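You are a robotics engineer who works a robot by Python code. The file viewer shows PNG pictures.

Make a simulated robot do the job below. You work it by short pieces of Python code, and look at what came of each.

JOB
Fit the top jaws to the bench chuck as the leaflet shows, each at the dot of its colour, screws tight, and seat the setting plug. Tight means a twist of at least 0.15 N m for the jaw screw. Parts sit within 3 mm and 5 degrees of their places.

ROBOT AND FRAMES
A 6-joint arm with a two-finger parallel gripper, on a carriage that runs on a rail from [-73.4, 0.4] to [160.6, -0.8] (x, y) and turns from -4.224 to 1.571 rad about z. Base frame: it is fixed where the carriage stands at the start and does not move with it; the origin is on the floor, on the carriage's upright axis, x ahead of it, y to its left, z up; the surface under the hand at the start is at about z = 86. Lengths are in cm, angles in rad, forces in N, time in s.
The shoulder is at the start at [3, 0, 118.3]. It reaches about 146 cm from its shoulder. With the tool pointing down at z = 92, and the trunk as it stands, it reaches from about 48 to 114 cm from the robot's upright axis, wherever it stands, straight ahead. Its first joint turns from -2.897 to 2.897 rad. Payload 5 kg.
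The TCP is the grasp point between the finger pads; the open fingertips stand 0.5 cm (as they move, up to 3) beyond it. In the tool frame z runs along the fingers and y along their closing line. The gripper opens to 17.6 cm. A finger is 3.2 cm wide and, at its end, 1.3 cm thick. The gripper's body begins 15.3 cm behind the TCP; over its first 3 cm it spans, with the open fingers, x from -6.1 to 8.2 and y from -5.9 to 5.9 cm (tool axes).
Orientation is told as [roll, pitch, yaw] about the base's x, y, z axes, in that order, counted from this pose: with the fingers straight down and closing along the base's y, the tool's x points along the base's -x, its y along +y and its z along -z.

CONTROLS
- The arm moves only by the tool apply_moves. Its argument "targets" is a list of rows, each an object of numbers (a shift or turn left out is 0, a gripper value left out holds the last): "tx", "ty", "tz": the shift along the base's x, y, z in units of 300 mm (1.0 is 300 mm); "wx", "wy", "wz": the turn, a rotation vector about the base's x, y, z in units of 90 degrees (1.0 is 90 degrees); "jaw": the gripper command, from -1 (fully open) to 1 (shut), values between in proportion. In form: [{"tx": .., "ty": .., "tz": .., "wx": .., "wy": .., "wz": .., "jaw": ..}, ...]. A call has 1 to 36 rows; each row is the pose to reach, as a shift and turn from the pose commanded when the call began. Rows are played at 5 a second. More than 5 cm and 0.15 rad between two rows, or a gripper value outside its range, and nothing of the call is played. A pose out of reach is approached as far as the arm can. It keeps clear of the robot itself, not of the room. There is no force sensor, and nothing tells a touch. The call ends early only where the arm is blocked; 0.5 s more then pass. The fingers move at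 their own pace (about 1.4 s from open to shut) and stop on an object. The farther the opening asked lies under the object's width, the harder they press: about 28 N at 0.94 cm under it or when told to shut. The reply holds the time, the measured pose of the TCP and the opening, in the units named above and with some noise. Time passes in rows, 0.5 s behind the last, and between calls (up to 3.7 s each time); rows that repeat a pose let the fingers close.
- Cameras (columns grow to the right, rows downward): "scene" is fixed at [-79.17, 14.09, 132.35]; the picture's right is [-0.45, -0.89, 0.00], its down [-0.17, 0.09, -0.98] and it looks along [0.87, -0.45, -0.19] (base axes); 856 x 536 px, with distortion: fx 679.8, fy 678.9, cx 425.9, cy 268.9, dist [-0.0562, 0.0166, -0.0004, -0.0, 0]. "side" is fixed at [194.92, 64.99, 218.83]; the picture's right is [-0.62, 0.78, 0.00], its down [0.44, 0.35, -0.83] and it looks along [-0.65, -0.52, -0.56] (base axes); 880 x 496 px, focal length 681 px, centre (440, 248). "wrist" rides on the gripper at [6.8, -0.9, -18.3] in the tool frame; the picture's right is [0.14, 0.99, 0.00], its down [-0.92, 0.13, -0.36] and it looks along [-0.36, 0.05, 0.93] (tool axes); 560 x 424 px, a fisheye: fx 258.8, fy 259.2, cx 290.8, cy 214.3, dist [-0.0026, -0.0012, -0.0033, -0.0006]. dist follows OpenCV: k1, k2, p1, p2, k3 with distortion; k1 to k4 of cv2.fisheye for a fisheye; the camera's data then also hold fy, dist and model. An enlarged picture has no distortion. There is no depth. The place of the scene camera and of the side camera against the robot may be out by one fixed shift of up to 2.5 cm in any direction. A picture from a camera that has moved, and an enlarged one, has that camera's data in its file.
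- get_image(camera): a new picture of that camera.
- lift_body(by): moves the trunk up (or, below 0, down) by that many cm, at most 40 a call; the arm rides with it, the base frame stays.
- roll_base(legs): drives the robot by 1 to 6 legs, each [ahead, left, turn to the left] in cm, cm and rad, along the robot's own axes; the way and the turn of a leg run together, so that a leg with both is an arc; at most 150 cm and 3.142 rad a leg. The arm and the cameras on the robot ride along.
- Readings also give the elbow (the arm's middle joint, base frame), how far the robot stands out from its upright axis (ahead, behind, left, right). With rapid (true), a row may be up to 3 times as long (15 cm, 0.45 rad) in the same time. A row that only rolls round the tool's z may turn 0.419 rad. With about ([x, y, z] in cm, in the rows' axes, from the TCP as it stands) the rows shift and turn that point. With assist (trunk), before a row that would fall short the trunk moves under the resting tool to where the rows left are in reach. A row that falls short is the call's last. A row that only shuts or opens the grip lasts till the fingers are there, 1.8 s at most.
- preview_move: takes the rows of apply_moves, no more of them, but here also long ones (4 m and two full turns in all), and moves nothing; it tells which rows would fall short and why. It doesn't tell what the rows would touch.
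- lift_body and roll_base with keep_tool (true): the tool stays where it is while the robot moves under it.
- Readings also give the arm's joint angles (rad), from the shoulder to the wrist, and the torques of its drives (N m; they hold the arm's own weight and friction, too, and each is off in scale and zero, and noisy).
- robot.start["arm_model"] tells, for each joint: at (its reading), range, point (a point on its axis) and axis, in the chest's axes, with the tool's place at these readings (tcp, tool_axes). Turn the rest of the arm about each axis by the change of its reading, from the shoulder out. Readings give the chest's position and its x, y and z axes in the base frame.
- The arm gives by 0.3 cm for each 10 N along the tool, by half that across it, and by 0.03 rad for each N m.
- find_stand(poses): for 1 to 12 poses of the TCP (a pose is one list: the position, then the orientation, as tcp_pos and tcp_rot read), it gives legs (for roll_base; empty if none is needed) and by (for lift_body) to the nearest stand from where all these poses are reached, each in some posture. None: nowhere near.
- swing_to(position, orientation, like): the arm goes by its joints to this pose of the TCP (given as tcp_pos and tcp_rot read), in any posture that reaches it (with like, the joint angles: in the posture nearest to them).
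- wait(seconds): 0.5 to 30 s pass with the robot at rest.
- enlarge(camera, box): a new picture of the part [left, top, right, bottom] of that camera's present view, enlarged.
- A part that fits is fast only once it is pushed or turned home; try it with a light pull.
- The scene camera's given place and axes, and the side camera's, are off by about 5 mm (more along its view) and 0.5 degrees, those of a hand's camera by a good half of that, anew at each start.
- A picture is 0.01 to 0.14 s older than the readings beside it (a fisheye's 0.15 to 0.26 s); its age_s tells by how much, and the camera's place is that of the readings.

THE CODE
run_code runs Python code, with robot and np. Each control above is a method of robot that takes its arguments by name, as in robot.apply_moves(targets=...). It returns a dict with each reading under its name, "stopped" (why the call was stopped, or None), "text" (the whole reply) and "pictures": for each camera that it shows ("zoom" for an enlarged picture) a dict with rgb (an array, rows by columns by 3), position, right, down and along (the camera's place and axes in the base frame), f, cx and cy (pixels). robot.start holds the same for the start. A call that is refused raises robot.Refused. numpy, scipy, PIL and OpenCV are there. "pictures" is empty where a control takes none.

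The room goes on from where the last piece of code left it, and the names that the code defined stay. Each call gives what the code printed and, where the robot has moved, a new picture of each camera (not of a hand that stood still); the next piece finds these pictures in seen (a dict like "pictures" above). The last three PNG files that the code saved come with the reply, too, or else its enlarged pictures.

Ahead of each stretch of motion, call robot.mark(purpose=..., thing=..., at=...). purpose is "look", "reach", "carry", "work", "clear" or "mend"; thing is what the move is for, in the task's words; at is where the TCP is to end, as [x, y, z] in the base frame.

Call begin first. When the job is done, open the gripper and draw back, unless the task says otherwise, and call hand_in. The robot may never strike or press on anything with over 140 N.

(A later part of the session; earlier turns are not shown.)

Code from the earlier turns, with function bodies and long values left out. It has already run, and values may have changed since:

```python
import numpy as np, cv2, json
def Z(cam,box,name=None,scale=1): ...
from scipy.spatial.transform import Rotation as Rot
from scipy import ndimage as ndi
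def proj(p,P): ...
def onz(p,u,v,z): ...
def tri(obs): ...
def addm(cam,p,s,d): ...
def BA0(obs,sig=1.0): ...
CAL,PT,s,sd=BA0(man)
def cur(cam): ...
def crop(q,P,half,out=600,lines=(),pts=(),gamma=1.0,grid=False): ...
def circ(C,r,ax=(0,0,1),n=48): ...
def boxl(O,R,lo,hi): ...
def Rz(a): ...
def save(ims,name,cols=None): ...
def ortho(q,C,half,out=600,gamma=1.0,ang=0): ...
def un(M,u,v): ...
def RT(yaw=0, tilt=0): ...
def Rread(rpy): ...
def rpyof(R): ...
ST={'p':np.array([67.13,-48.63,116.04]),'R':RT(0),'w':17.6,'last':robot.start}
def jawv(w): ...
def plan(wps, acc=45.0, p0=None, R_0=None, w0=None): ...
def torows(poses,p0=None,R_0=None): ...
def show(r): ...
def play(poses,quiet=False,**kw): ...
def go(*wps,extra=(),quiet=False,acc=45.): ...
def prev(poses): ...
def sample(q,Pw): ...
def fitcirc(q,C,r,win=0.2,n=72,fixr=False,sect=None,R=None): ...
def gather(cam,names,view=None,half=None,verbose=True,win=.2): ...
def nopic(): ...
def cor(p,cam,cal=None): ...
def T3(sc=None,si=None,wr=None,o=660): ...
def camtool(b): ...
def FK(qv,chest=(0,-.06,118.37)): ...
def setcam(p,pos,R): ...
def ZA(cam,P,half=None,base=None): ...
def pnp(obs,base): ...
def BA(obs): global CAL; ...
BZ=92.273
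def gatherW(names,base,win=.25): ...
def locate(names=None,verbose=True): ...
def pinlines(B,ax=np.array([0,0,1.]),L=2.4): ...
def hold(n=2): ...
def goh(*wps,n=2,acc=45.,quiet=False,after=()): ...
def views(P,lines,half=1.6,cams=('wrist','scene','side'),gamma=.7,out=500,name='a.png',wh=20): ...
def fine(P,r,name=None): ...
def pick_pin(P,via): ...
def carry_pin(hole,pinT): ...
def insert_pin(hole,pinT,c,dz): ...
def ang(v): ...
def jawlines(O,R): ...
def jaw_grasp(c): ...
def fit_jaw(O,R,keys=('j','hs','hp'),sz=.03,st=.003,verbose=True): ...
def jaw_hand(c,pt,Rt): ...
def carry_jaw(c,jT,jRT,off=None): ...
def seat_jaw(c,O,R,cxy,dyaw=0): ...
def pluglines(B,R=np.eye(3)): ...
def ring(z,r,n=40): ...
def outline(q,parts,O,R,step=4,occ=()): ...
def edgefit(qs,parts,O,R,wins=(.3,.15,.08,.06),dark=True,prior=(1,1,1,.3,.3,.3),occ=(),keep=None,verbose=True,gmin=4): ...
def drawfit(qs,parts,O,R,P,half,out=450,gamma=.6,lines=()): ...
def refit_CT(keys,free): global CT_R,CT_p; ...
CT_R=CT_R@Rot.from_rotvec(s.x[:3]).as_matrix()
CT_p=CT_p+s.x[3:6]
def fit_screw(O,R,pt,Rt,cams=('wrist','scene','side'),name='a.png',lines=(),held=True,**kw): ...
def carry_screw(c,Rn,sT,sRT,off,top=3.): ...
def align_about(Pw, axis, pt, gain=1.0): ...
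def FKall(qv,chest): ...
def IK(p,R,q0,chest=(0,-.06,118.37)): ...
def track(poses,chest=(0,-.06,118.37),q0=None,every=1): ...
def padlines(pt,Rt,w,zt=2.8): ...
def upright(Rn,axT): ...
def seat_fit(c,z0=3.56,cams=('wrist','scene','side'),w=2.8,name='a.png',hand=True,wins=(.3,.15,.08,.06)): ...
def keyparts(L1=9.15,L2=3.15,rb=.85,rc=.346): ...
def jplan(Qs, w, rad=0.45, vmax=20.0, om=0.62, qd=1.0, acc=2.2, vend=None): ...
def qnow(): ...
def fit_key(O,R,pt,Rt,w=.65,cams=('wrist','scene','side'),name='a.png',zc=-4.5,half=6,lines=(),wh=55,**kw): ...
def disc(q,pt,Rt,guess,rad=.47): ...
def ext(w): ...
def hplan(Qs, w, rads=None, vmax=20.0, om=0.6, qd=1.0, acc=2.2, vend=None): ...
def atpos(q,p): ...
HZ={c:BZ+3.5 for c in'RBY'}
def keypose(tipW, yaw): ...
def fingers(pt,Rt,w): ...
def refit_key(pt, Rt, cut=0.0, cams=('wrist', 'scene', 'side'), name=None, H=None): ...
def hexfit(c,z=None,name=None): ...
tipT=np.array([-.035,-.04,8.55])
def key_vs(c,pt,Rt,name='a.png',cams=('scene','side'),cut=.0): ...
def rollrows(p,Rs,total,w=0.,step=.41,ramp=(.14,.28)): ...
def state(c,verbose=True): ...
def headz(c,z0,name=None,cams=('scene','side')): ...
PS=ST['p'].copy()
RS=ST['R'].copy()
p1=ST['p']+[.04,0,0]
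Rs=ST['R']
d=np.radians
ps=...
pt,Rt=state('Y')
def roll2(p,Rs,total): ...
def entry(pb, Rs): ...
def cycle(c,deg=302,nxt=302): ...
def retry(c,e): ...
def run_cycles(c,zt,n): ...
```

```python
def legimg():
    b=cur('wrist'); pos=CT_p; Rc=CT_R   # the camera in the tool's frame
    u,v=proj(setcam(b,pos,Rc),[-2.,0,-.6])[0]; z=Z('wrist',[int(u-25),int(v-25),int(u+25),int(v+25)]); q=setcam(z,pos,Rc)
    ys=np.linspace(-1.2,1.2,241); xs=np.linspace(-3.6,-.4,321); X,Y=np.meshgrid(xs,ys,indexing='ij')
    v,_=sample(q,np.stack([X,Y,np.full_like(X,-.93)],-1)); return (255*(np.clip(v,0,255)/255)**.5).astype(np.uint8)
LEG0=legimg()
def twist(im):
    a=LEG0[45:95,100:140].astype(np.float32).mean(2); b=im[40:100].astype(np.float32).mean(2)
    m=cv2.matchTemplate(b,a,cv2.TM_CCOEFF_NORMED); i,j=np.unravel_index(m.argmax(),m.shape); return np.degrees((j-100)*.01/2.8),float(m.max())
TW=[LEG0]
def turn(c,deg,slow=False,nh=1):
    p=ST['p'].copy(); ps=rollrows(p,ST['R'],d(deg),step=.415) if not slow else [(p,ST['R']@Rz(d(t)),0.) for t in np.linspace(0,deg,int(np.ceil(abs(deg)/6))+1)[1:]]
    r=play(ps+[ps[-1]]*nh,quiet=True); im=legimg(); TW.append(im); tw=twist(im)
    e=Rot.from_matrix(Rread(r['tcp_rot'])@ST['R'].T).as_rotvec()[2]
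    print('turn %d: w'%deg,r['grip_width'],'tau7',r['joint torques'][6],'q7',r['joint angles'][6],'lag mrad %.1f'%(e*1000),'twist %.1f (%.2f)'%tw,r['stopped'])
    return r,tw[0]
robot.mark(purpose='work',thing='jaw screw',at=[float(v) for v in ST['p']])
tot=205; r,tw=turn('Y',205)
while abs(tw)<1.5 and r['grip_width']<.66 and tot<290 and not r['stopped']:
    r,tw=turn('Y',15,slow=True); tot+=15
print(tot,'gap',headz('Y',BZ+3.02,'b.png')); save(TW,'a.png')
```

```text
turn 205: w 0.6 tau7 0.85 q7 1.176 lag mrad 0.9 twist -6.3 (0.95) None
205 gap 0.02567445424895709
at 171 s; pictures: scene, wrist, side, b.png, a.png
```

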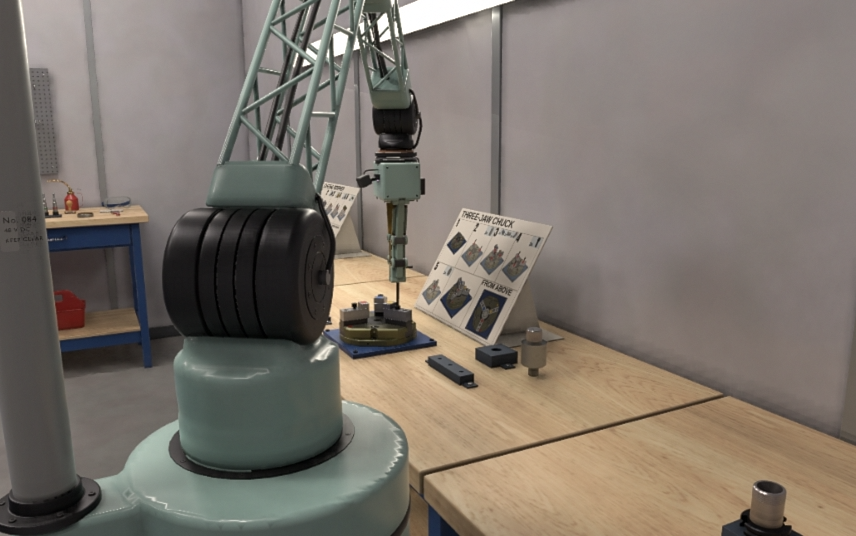

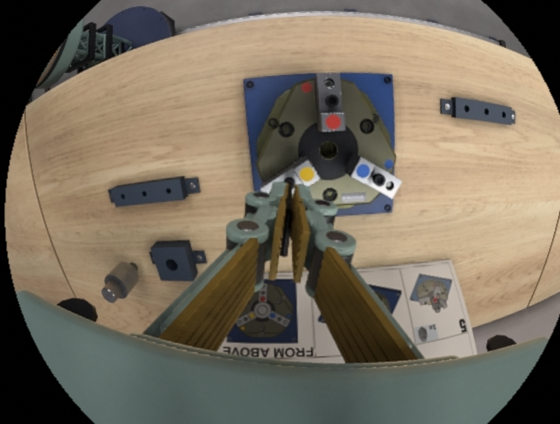

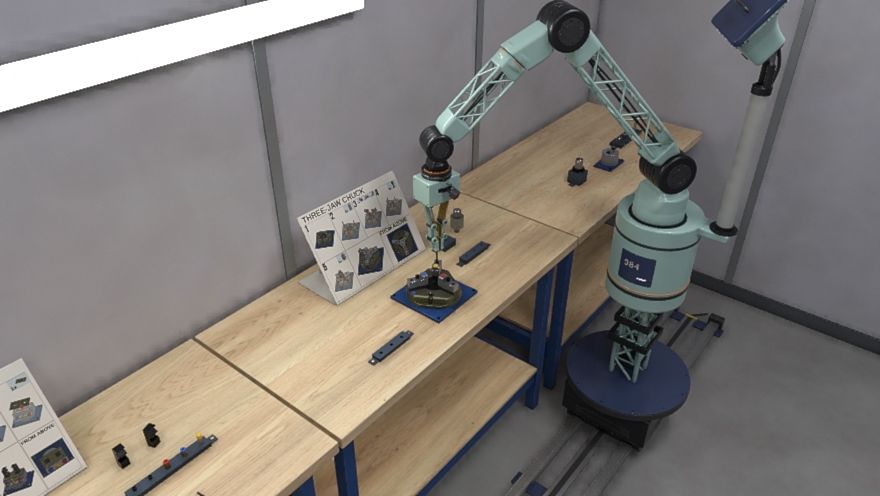

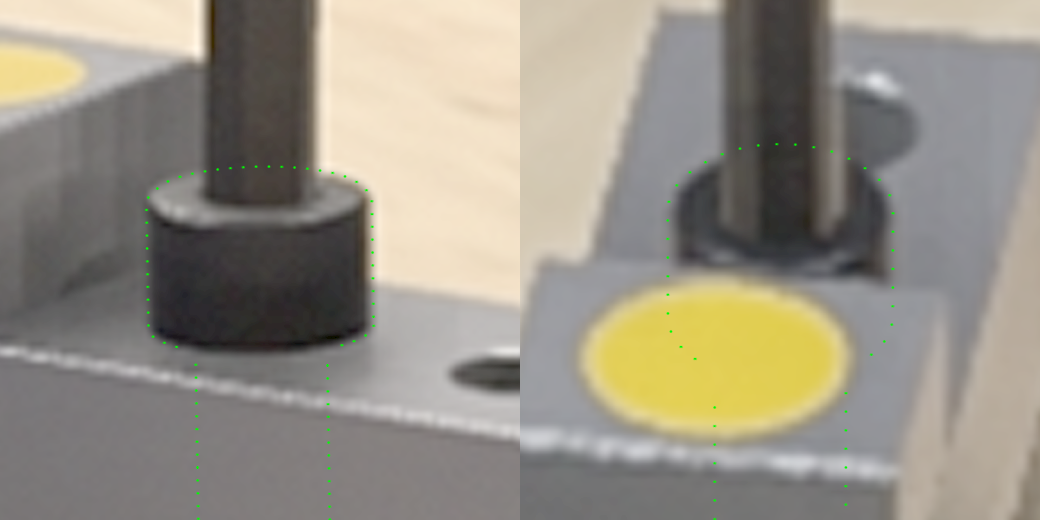

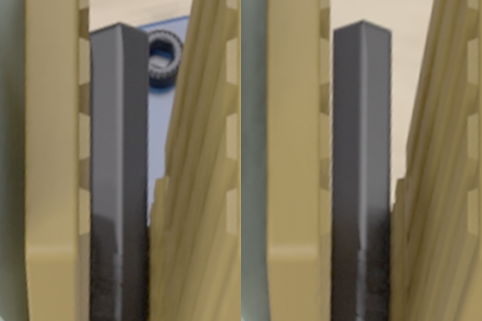

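```python
def edgeR(im):
    v=im[50:90].astype(float).mean(0); g=np.linalg.norm(np.gradient(ndi.gaussian_filter1d(v,1,axis=0),axis=0),axis=1); return 128+int(np.argmax(g[128:200]))
E0=edgeR(LEG0); print(E0,edgeR(TW[1]))
def twist(im): return np.degrees((edgeR(im)-E0)*.01/2.9),0.
tw=0
while abs(tw)<2 and r['grip_width']<.66 and tot<290 and not r['stopped']:
    r,tw=turn('Y',15,slow=True); tot+=15
print(tot,'gap',headz('Y',BZ+3.0,'b.png')); save(TW,'a.png')
```

```text
174 150
turn 15: w 0.6 tau7 0.67 q7 1.433 lag mrad 8.7 twist -4.7 (0.00) None
220 gap 0.01772152580049635
at 172 s; pictures: scene, wrist, side, b.png, a.png
```

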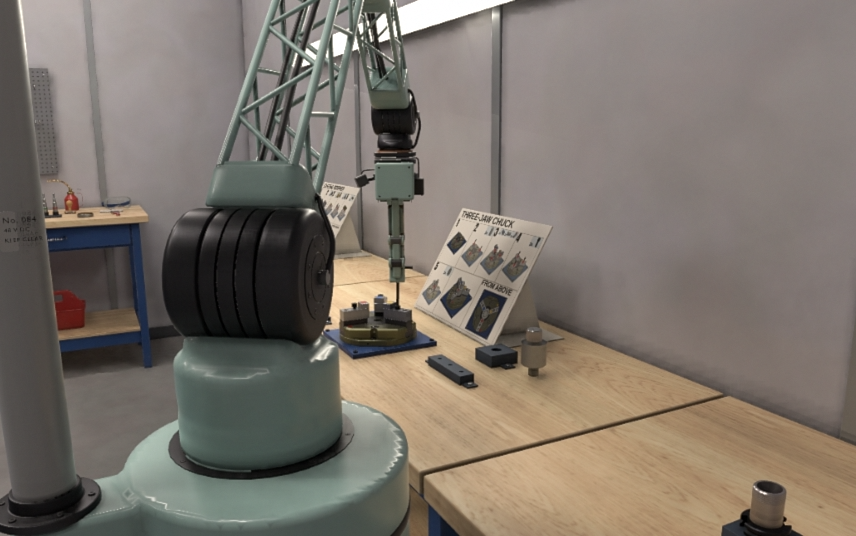

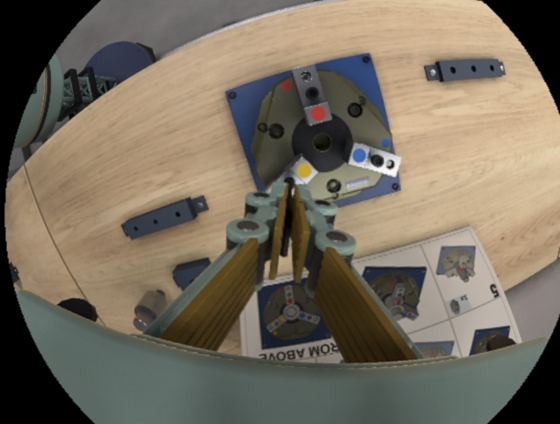

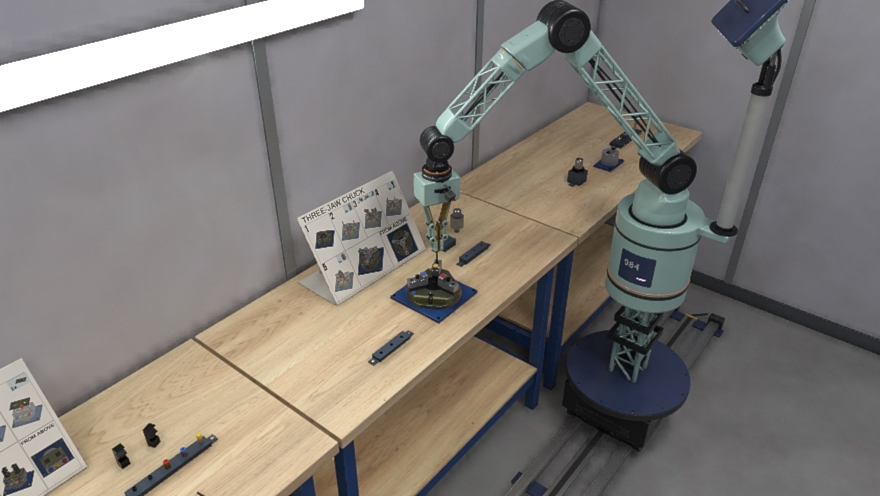

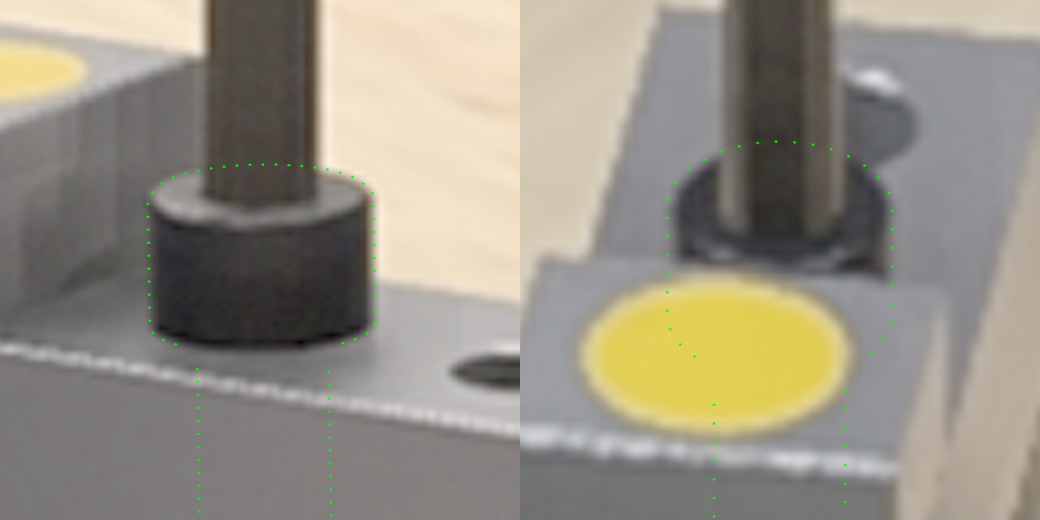

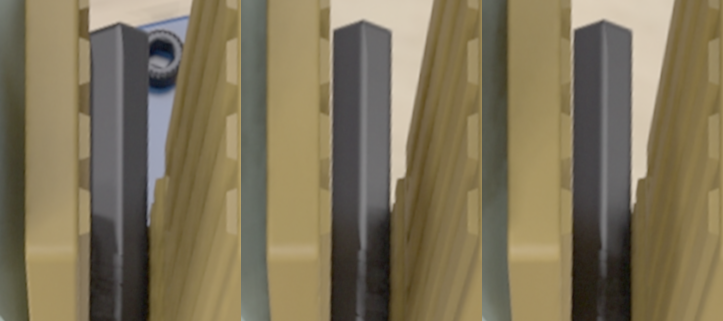

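```python
def edgeR(im):
    v=im[95:150].astype(float).mean(0).mean(1); g=np.gradient(ndi.gaussian_filter1d(v,1)); k=135+int(np.argmax(g[135:200]>0.5*g[135:200].max())); return k+int(np.argmax(g[k:k+5]))
print([edgeR(t) for t in TW]); E0=edgeR(TW[1])
def twist(im): return np.degrees((edgeR(im)-E0)*.01/2.3),0.
tw=0
while abs(tw)<2 and r['grip_width']<.66 and tot<290 and not r['stopped']:
    r,tw=turn('Y',15,slow=True); tot+=15
print(tot,'gap',headz('Y',BZ+3.0,'b.png')); save(TW,'a.png')
```

```text
[148, 150, 149]
turn 15: w 0.6 tau7 0.75 q7 1.7 lag mrad 2.5 twist 0.5 (0.00) None
turn 15: w 0.6 tau7 1.02 q7 1.958 lag mrad 7.3 twist 1.2 (0.00) None
turn 15: w 0.6 tau7 1.05 q7 2.208 lag mrad 11.1 twist 2.0 (0.00) None
turn 15: w 0.63 tau7 1.19 q7 2.47 lag mrad 8.9 twist 3.0 (0.00) None
280 gap 0.016540422311933867
at 176 s; pictures: scene, wrist, side, b.png, a.png
```

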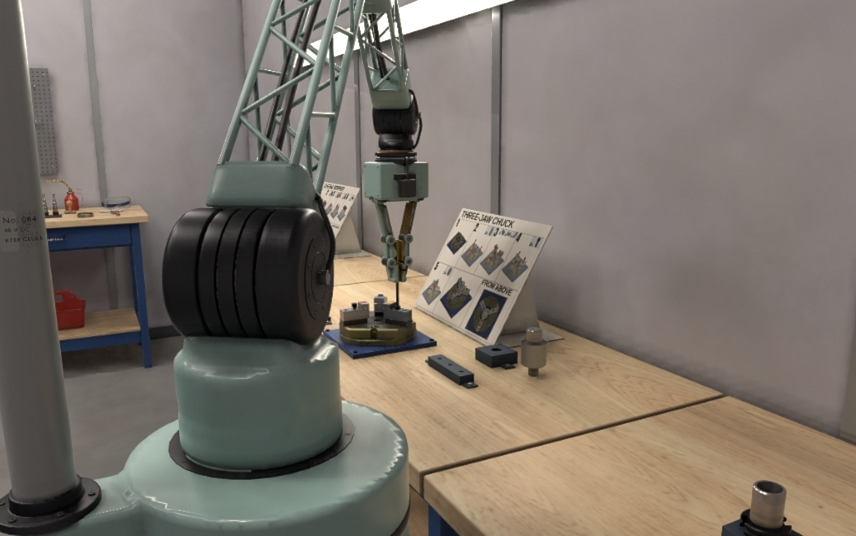

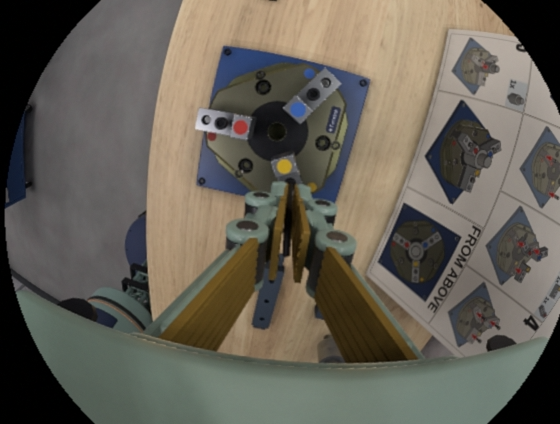

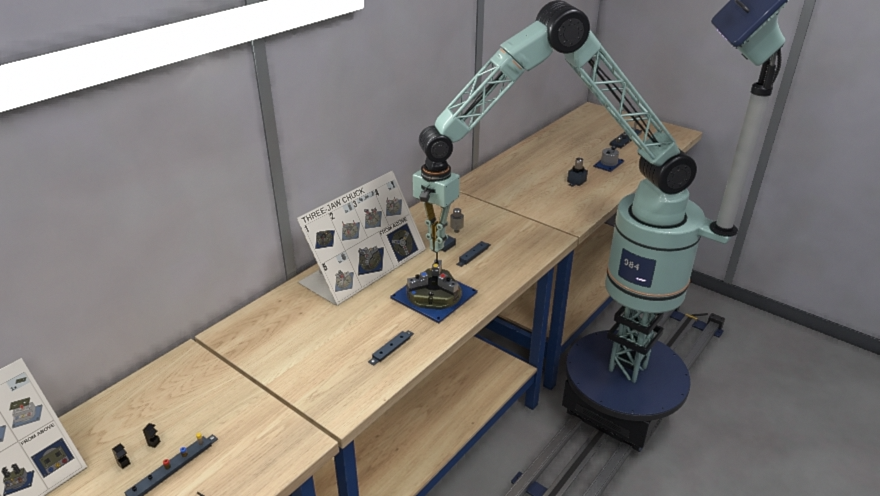

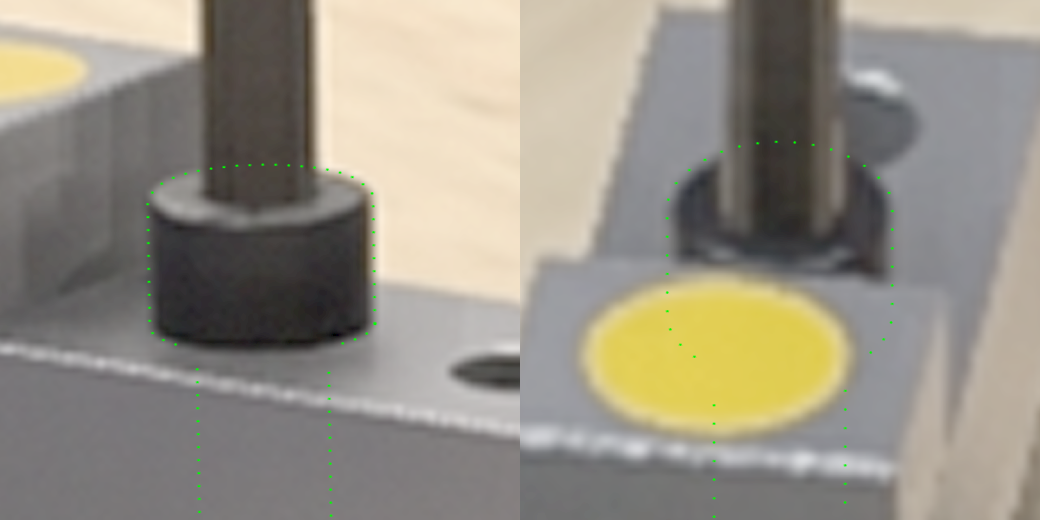

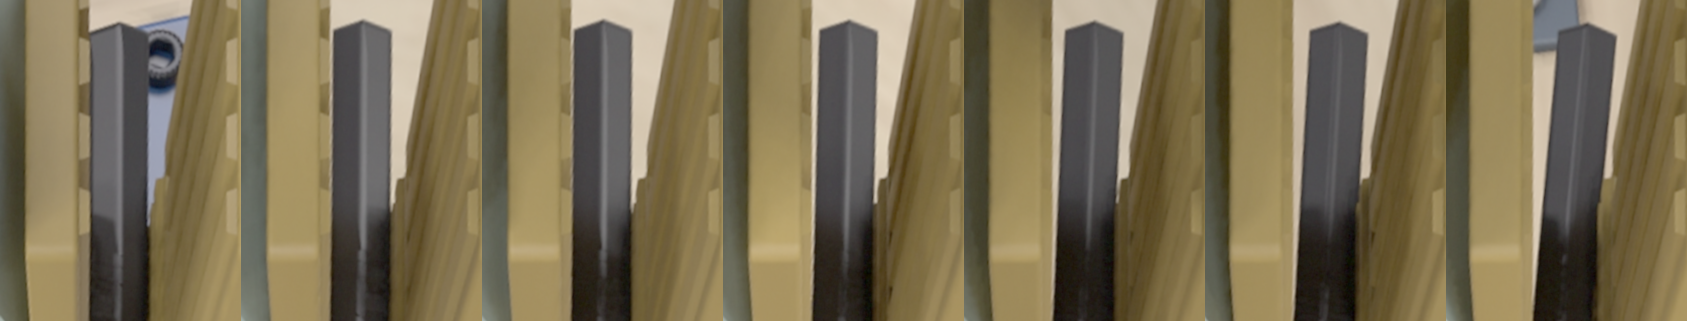

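```python
PY_=ST['p'].copy(); DOFF=PY_[:2]-PT['sY'][:2]; print(DOFF,PY_[2]-BZ)
ZB0=PS[2]-.38   # command height for a fresh screw, key pressed on the socket's bottom
RS0=RS.copy(); YS0=np.degrees(ang(-RS0[:,0])); print(YS0,ZB0)
def Ryaw(y): return RS0@Rz(d(YS0-y))
def transfer(c,ycur,ynew,ease=5):
    p0=ST['p'].copy(); Re=ST['R']@Rz(-d(ease)); zt=ZB0+1.9; tgt=np.r_[PT['s'+c][:2]+DOFF,ZB0+.65+.25]
    ps=[(p0+[0,0,.05],Re,0.),(p0+[0,0,.45],Re,0.),(p0+[0,0,1.1],Re,0.)]
    tot=d(ynew-ycur-ease); rr=rollrows(p0,Re,-tot,step=.41); n=len(rr)
    for i,(p,R_,w) in enumerate(rr):
        s=np.clip((i+1-1)/(n-3),0,1); s=s*s*(3-2*s); z=zt if 0<i<n-2 else (zt-.35 if i<n-1 else zt-.65)
        ps.append((np.r_[p0[:2]+(tgt[:2]-p0[:2])*s,z],R_,0.))
    ps+=[(tgt+[0,0,.1],rr[-1][1],0.)]+[(tgt,rr[-1][1],0.)]*2
    robot.mark(purpose='reach',thing='jaw screw',at=[float(v) for v in tgt])
    r=play(ps,rapid=True); pt,Rt=state(c)
    return key_vs(c,pt,Rt)
e1,e2=transfer('R',102.3-280,90.7+.2)
```

```text
[-0.11   0.013] 10.90157283737011
102.27350606303916 103.58707283737012
t 180.2 tcp [ 60.61 -37.18 104.53] d [0.079 0.054 0.043] rot [0.0, -0.002, 1.587] e [-0.    -0.001  0.001] w 0.6 stop None 
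  q [0.494, 0.635, 0.0, 1.717, 0.002, 0.792, -2.079] tau [3.72, -41.21, -5.75, -17.27, -0.14, -0.62, 0.99]
tip xy [0.027 0.039] tip z over base 3.778 give 0.044 yaw 90.6 cmd 90.9 w 0.6 q7 -2.079 tau7 0.99 nfeat 13
tip-head: fixed cams [-0.001  0.042  0.377] wrist [0.027 0.039 0.278]
at 180 s; pictures: scene, wrist, side, a.png
```

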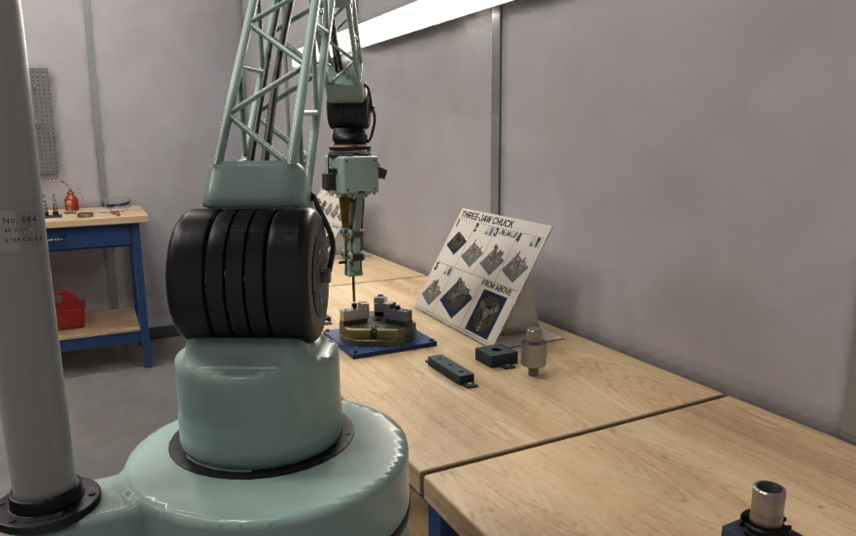

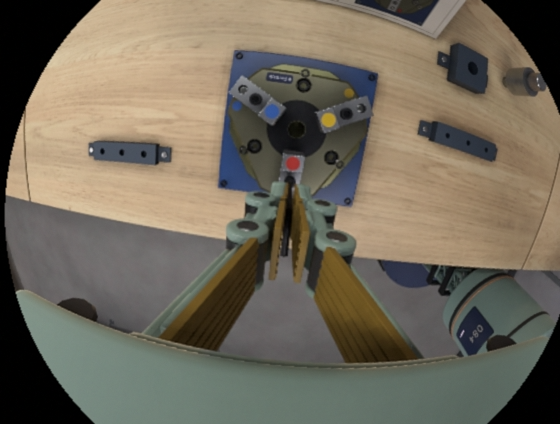

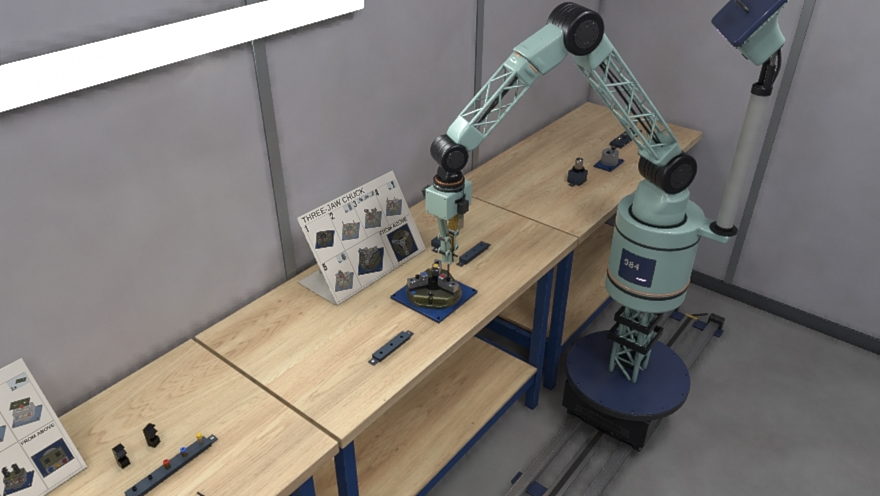

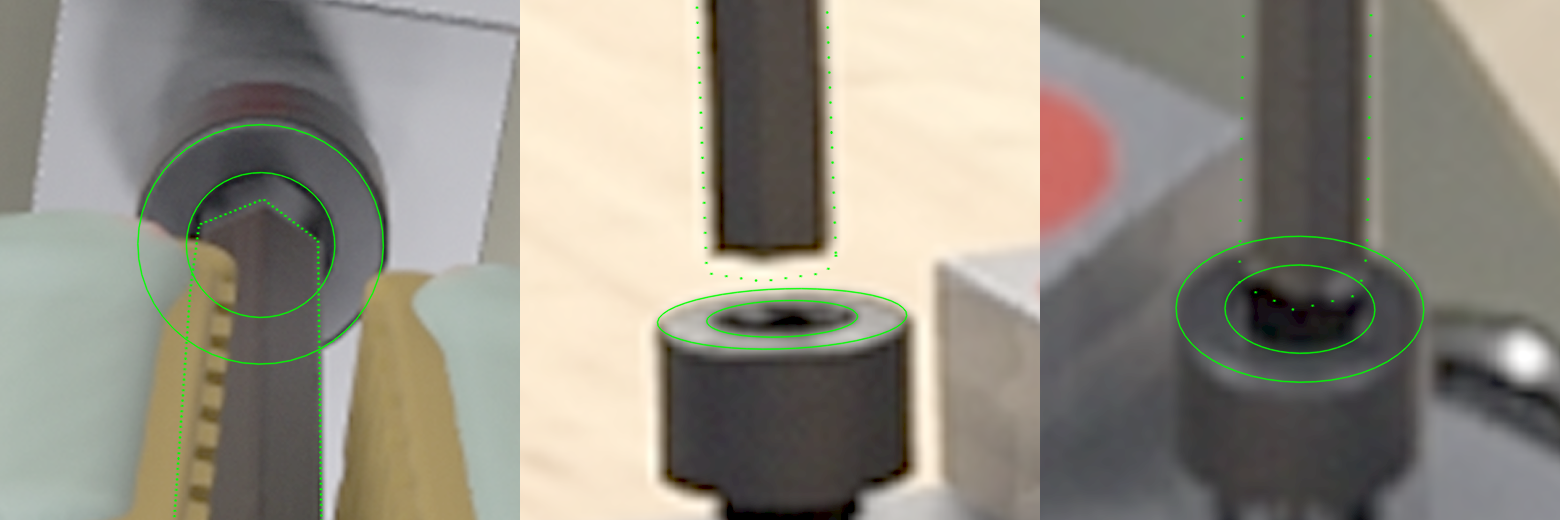

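```python
import inspect
print(DOFF,PT['sR'],ST['p'],np.degrees(ang(-ST['R'][:,0])))
```

```text
[-0.11   0.013] [ 60.642 -37.247  92.273] [ 60.531 -37.234 104.487] 90.87348434802385
at 180 s; pictures: none, as the robot has not moved
```

```python
tipT=np.array([-.035,-.04,8.46]); ZB0=103.587-.08
pb=np.r_[ST['p'][:2]+[-.01,-.03],ZB0]
robot.mark(purpose='reach',thing='jaw screw',at=[float(v) for v in pb])
ps=entry(pb,ST['R']); r=play(ps+[ps[-1]],quiet=True); pt,Rt=state('R'); print(key_vs('R',pt,Rt,cut=.7))
```

```text
tip xy [ 0.019 -0.009] tip z over base 3.035 give 0.191 yaw 91.4 cmd 90.9 w 0.6 q7 -2.077 tau7 0.79 nfeat 11
tip-head: fixed cams [ 0.019 -0.011 -0.555] wrist [ 0.019 -0.009 -0.465]
(array([ 0.019, -0.011, -0.555]), array([ 0.019, -0.009, -0.465]))
at 182 s; pictures: scene, wrist, side, a.png
```

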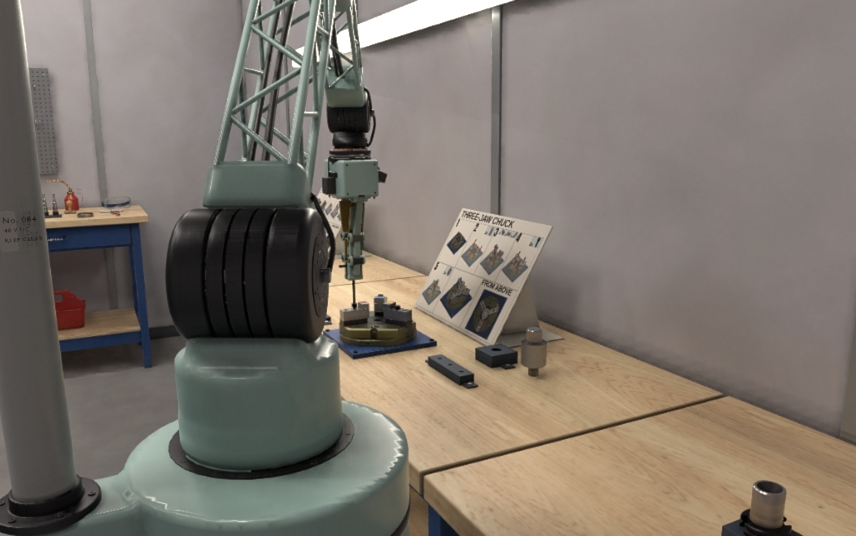

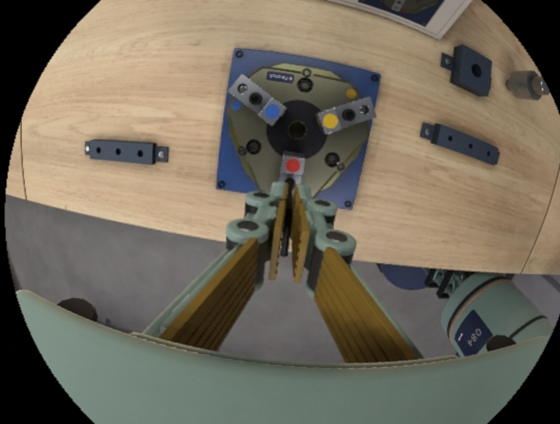

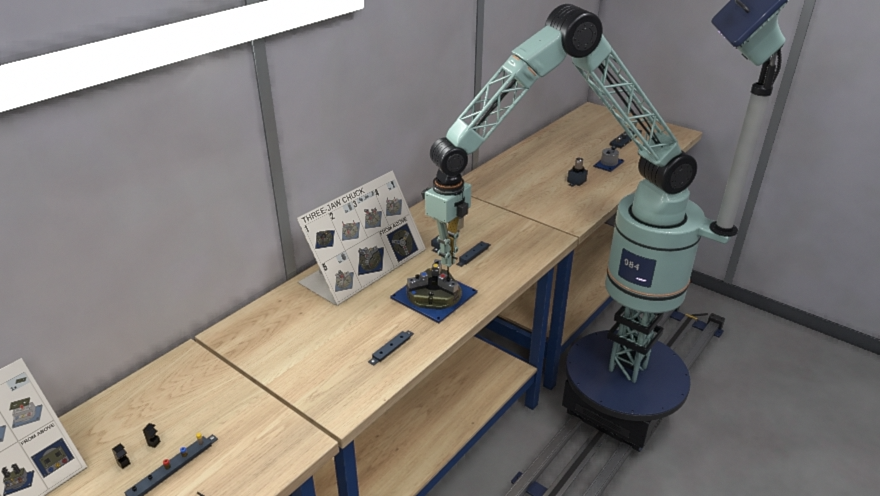

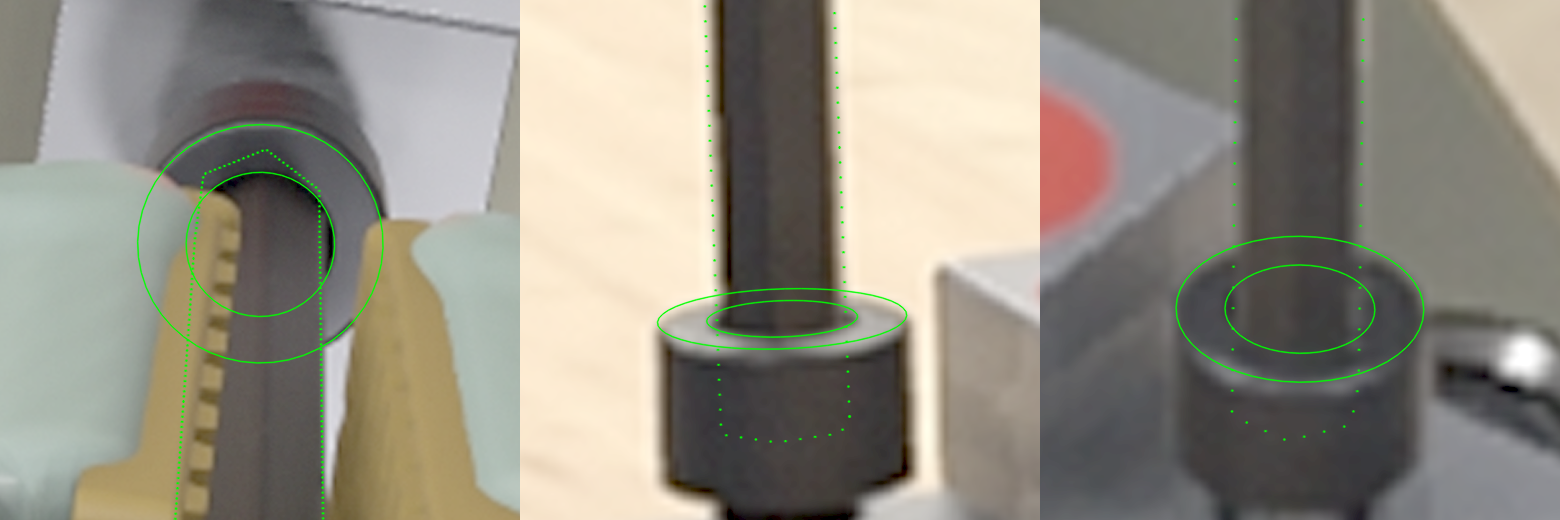

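```python
robot.mark(purpose='work',thing='jaw screw',at=[float(v) for v in ST['p']])
e,r=cycle('R',deg=286,nxt=302); zt=3.035-.1
print(e,r['stopped'],'gap',headz('R',BZ+zt+.47,'a.png'))
```

```text
tip xy [ 0.003 -0.052] tip z over base 3.377 give 0.631 yaw 108.7 cmd 106.9 w 0.6 q7 -2.351 tau7 0.97 nfeat 3
[ 0.003 -0.052  3.377] None gap 0.39169899155214694
at 190 s; pictures: scene, wrist, side, a.png
```

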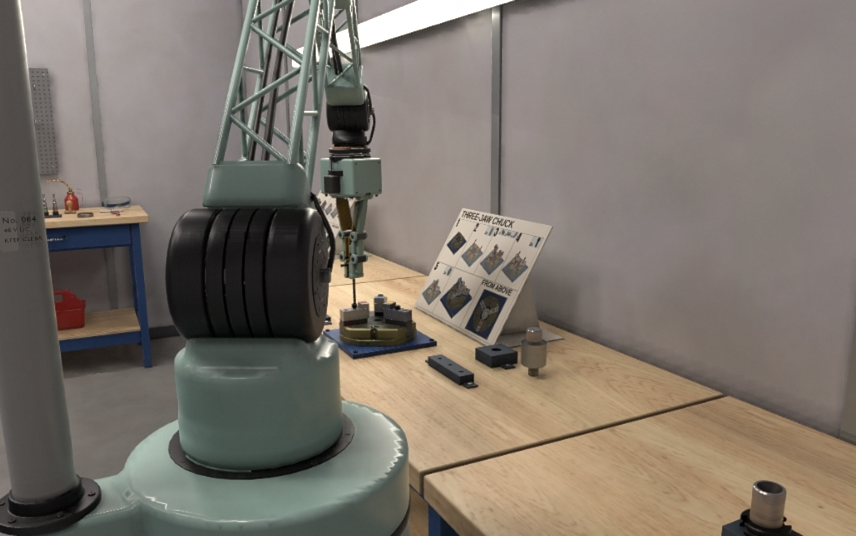

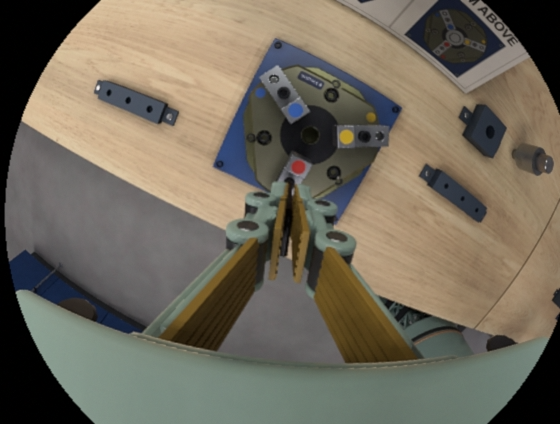

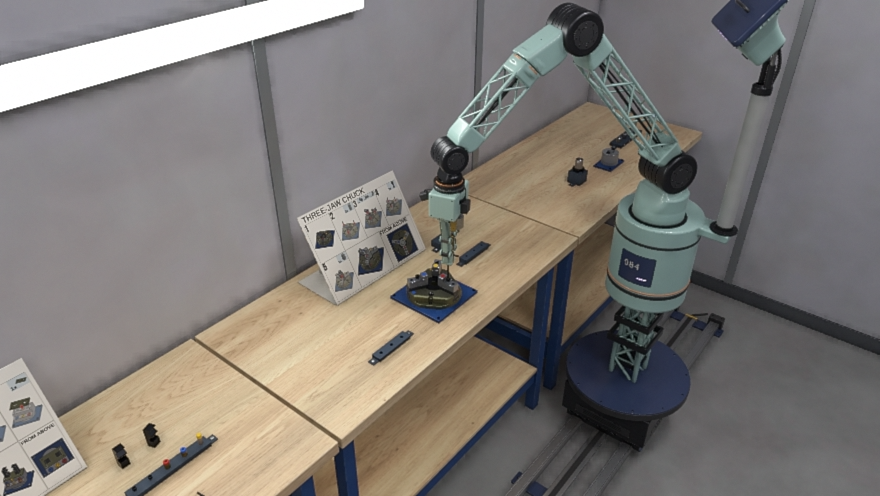

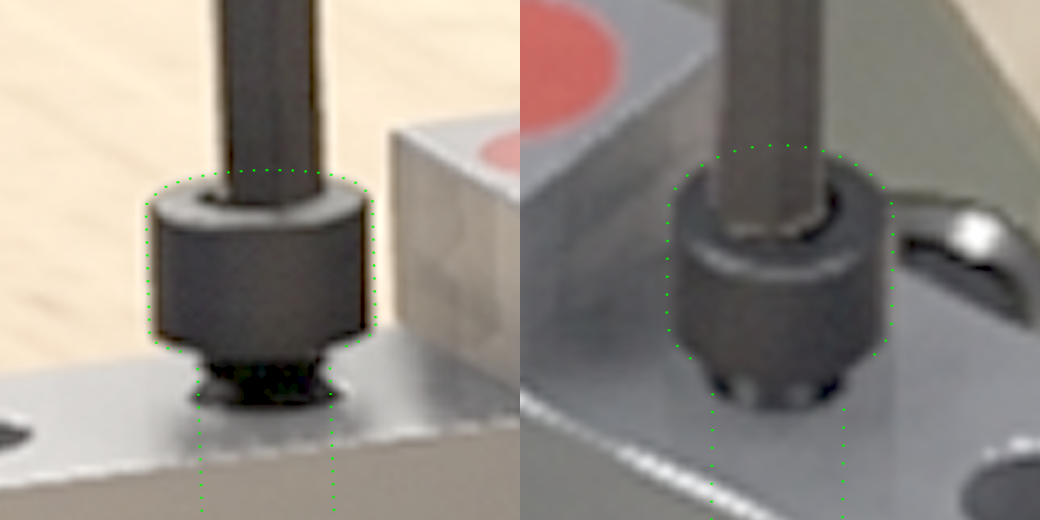

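```python
robot.mark(purpose='mend',thing='jaw screw',at=[float(v) for v in ST['p']])
e,r=retry('R',np.array([.01,-.075,0])); print(e,ST['p'])
```

```text
tip xy [-0.032  0.068] tip z over base 2.968 give 0.223 yaw 106.5 cmd 106.9 w 0.6 q7 -2.363 tau7 0.49 nfeat 12
[-0.032  0.068  2.968] [ 60.517 -37.234 103.408]
at 192 s; pictures: scene, wrist, side, 967_zoom.png, 968_zoom.png, 969_zoom.png
```

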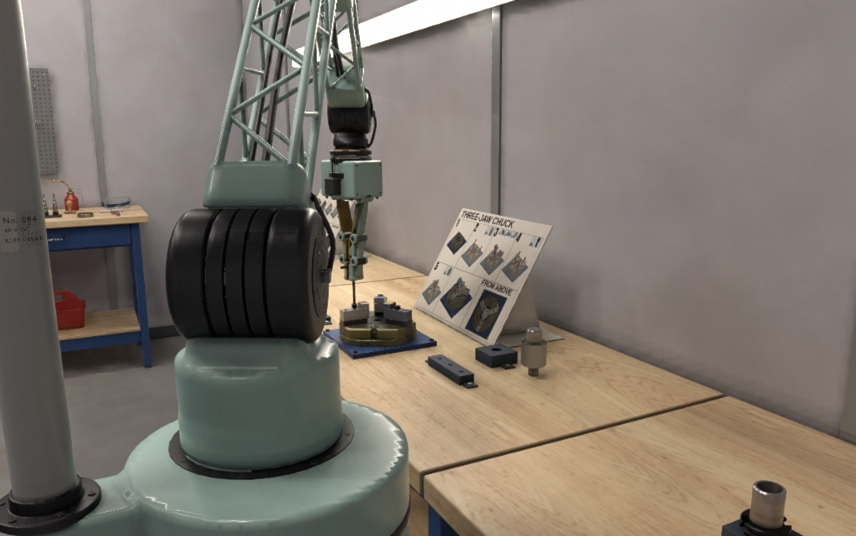

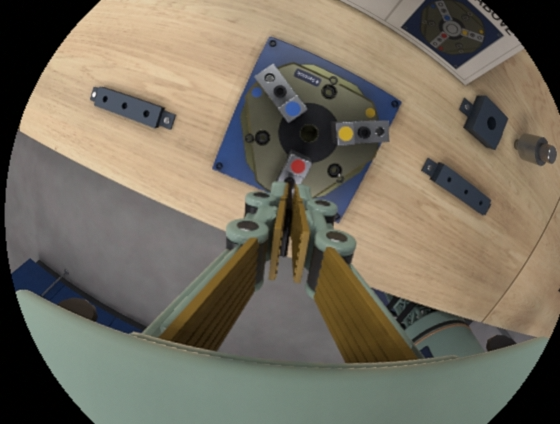

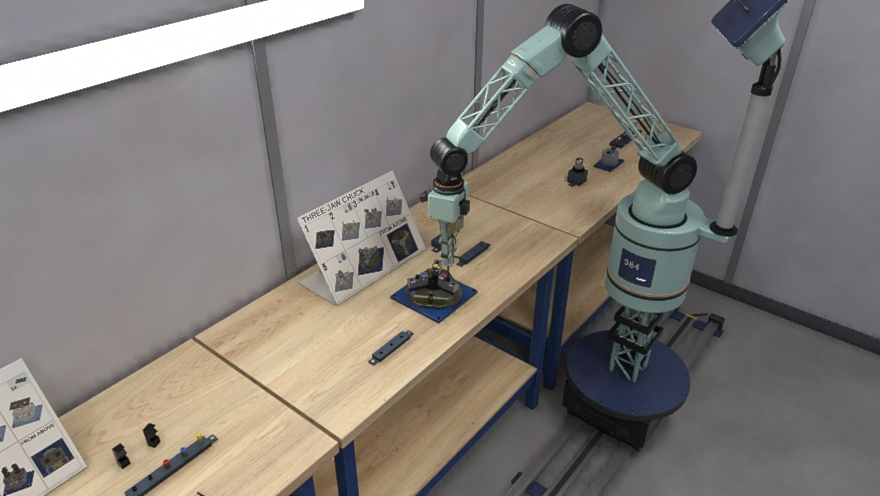

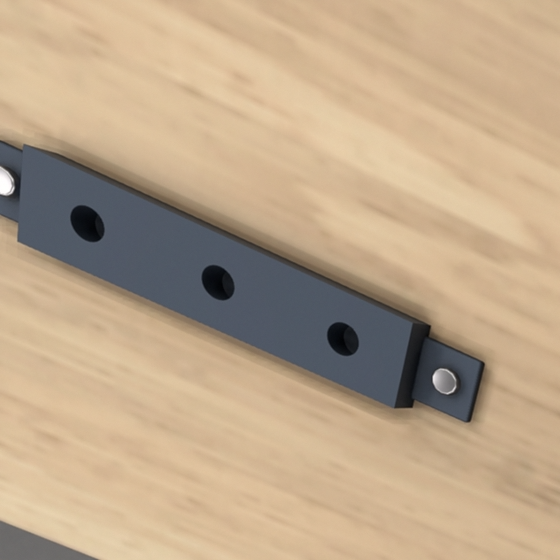

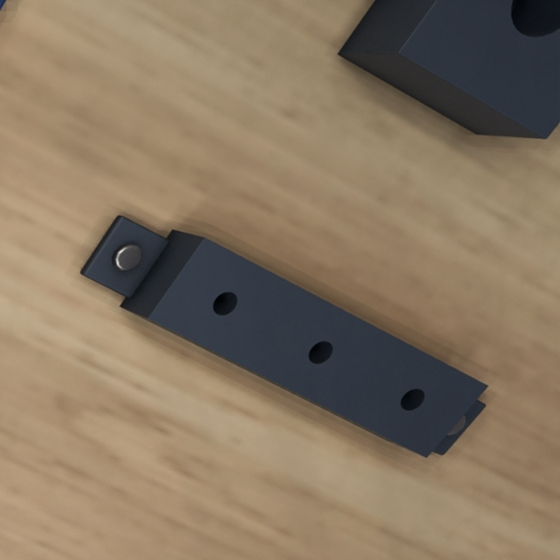

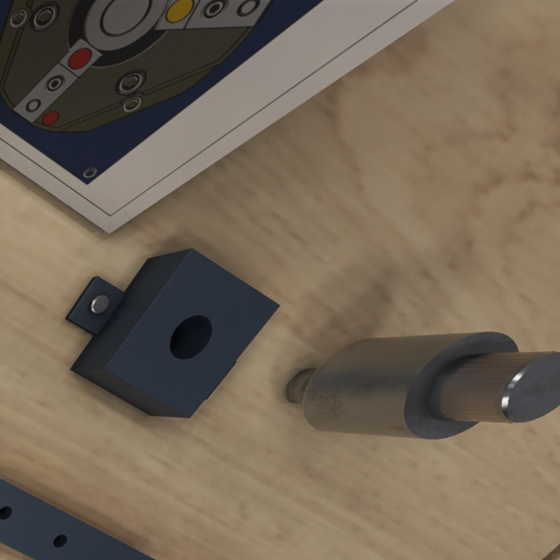

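```python
zt=run_cycles('R',2.93,3); print(zt,ST['p'],np.degrees(ang(-ST['R'][:,0])))
```

```text
tip xy [-0.024  0.028] tip z over base 2.838 give 0.197 yaw 107.7 cmd 106.9 w 0.6 q7 -2.358 tau7 0.88 nfeat 11
gap 0.303 expected tip 2.826 None
tip xy [ 0.021 -0.012] tip z over base 3.170 give 0.632 yaw 107.2 cmd 106.9 w 0.6 q7 -2.349 tau7 0.25 nfeat 11
  not in; twisting in
tip xy [-0.004  0.039] tip z over base 2.692 give 0.155 yaw 106.8 cmd 106.9 w 0.6 q7 -2.356 tau7 0.25 nfeat 13
gap 0.185 expected tip 2.722 None
tip xy [-0.01   0.027] tip z over base 2.635 give 0.202 yaw 106.8 cmd 106.9 w 0.6 q7 -2.351 tau7 0.78 nfeat 14
gap 0.096 expected tip 2.618 None
2.618 [ 60.509 -37.229 103.096] 106.87351696259279
at 221 s; pictures: scene, wrist, side, a.png
```

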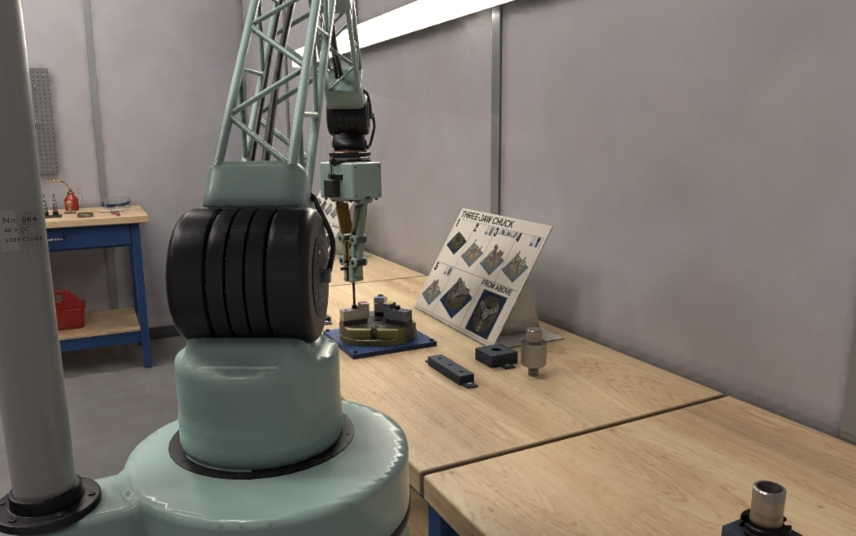

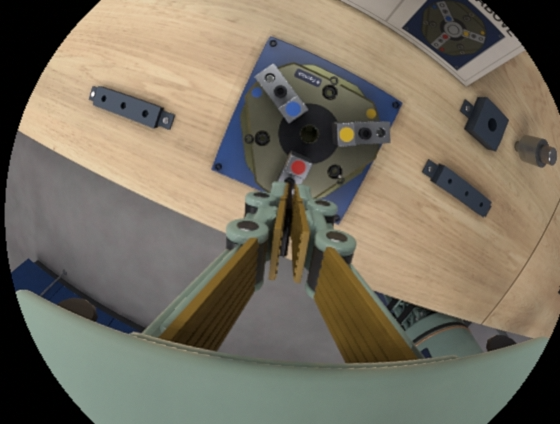

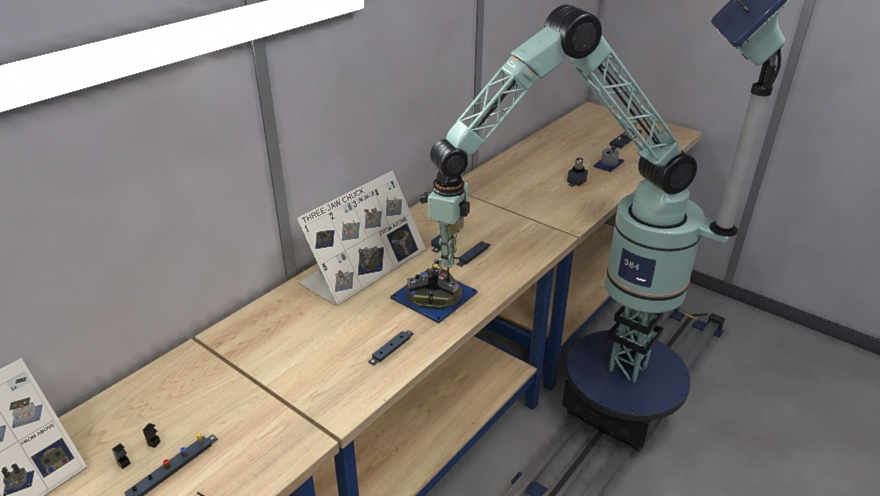

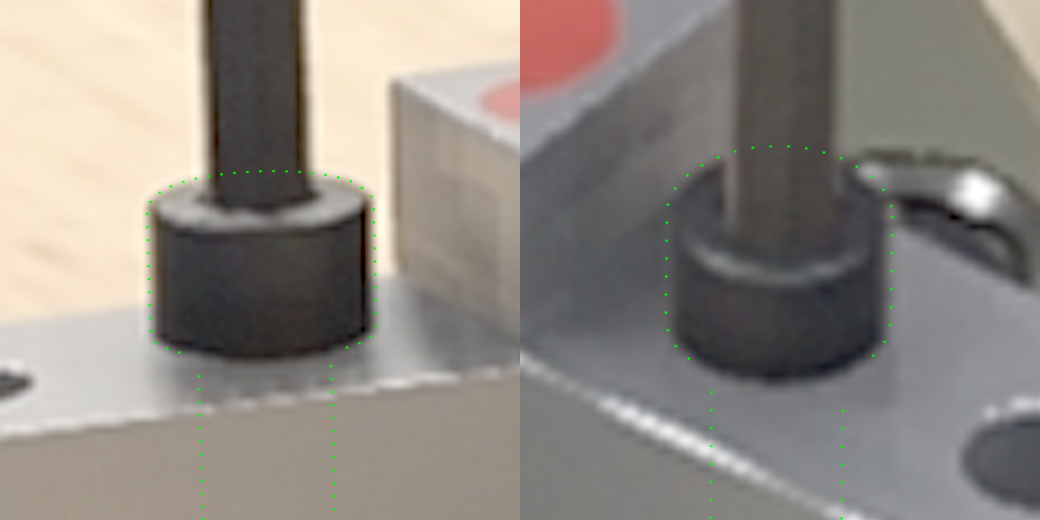

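```python
robot.mark(purpose='work',thing='jaw screw',at=[float(v) for v in ST['p']])
TW=[]
r,tw=turn('R',228); print('gap',headz('R',BZ+3.02,'a.png'), np.degrees(ang(-ST['R'][:,0])))
```

```text
turn 228: w 0.6 tau7 0.89 q7 1.621 lag mrad 0.1 twist -0.2 (0.00) None
gap 0.008116000302877069 -121.12651792662112
at 224 s; pictures: scene, wrist, side, a.png
```

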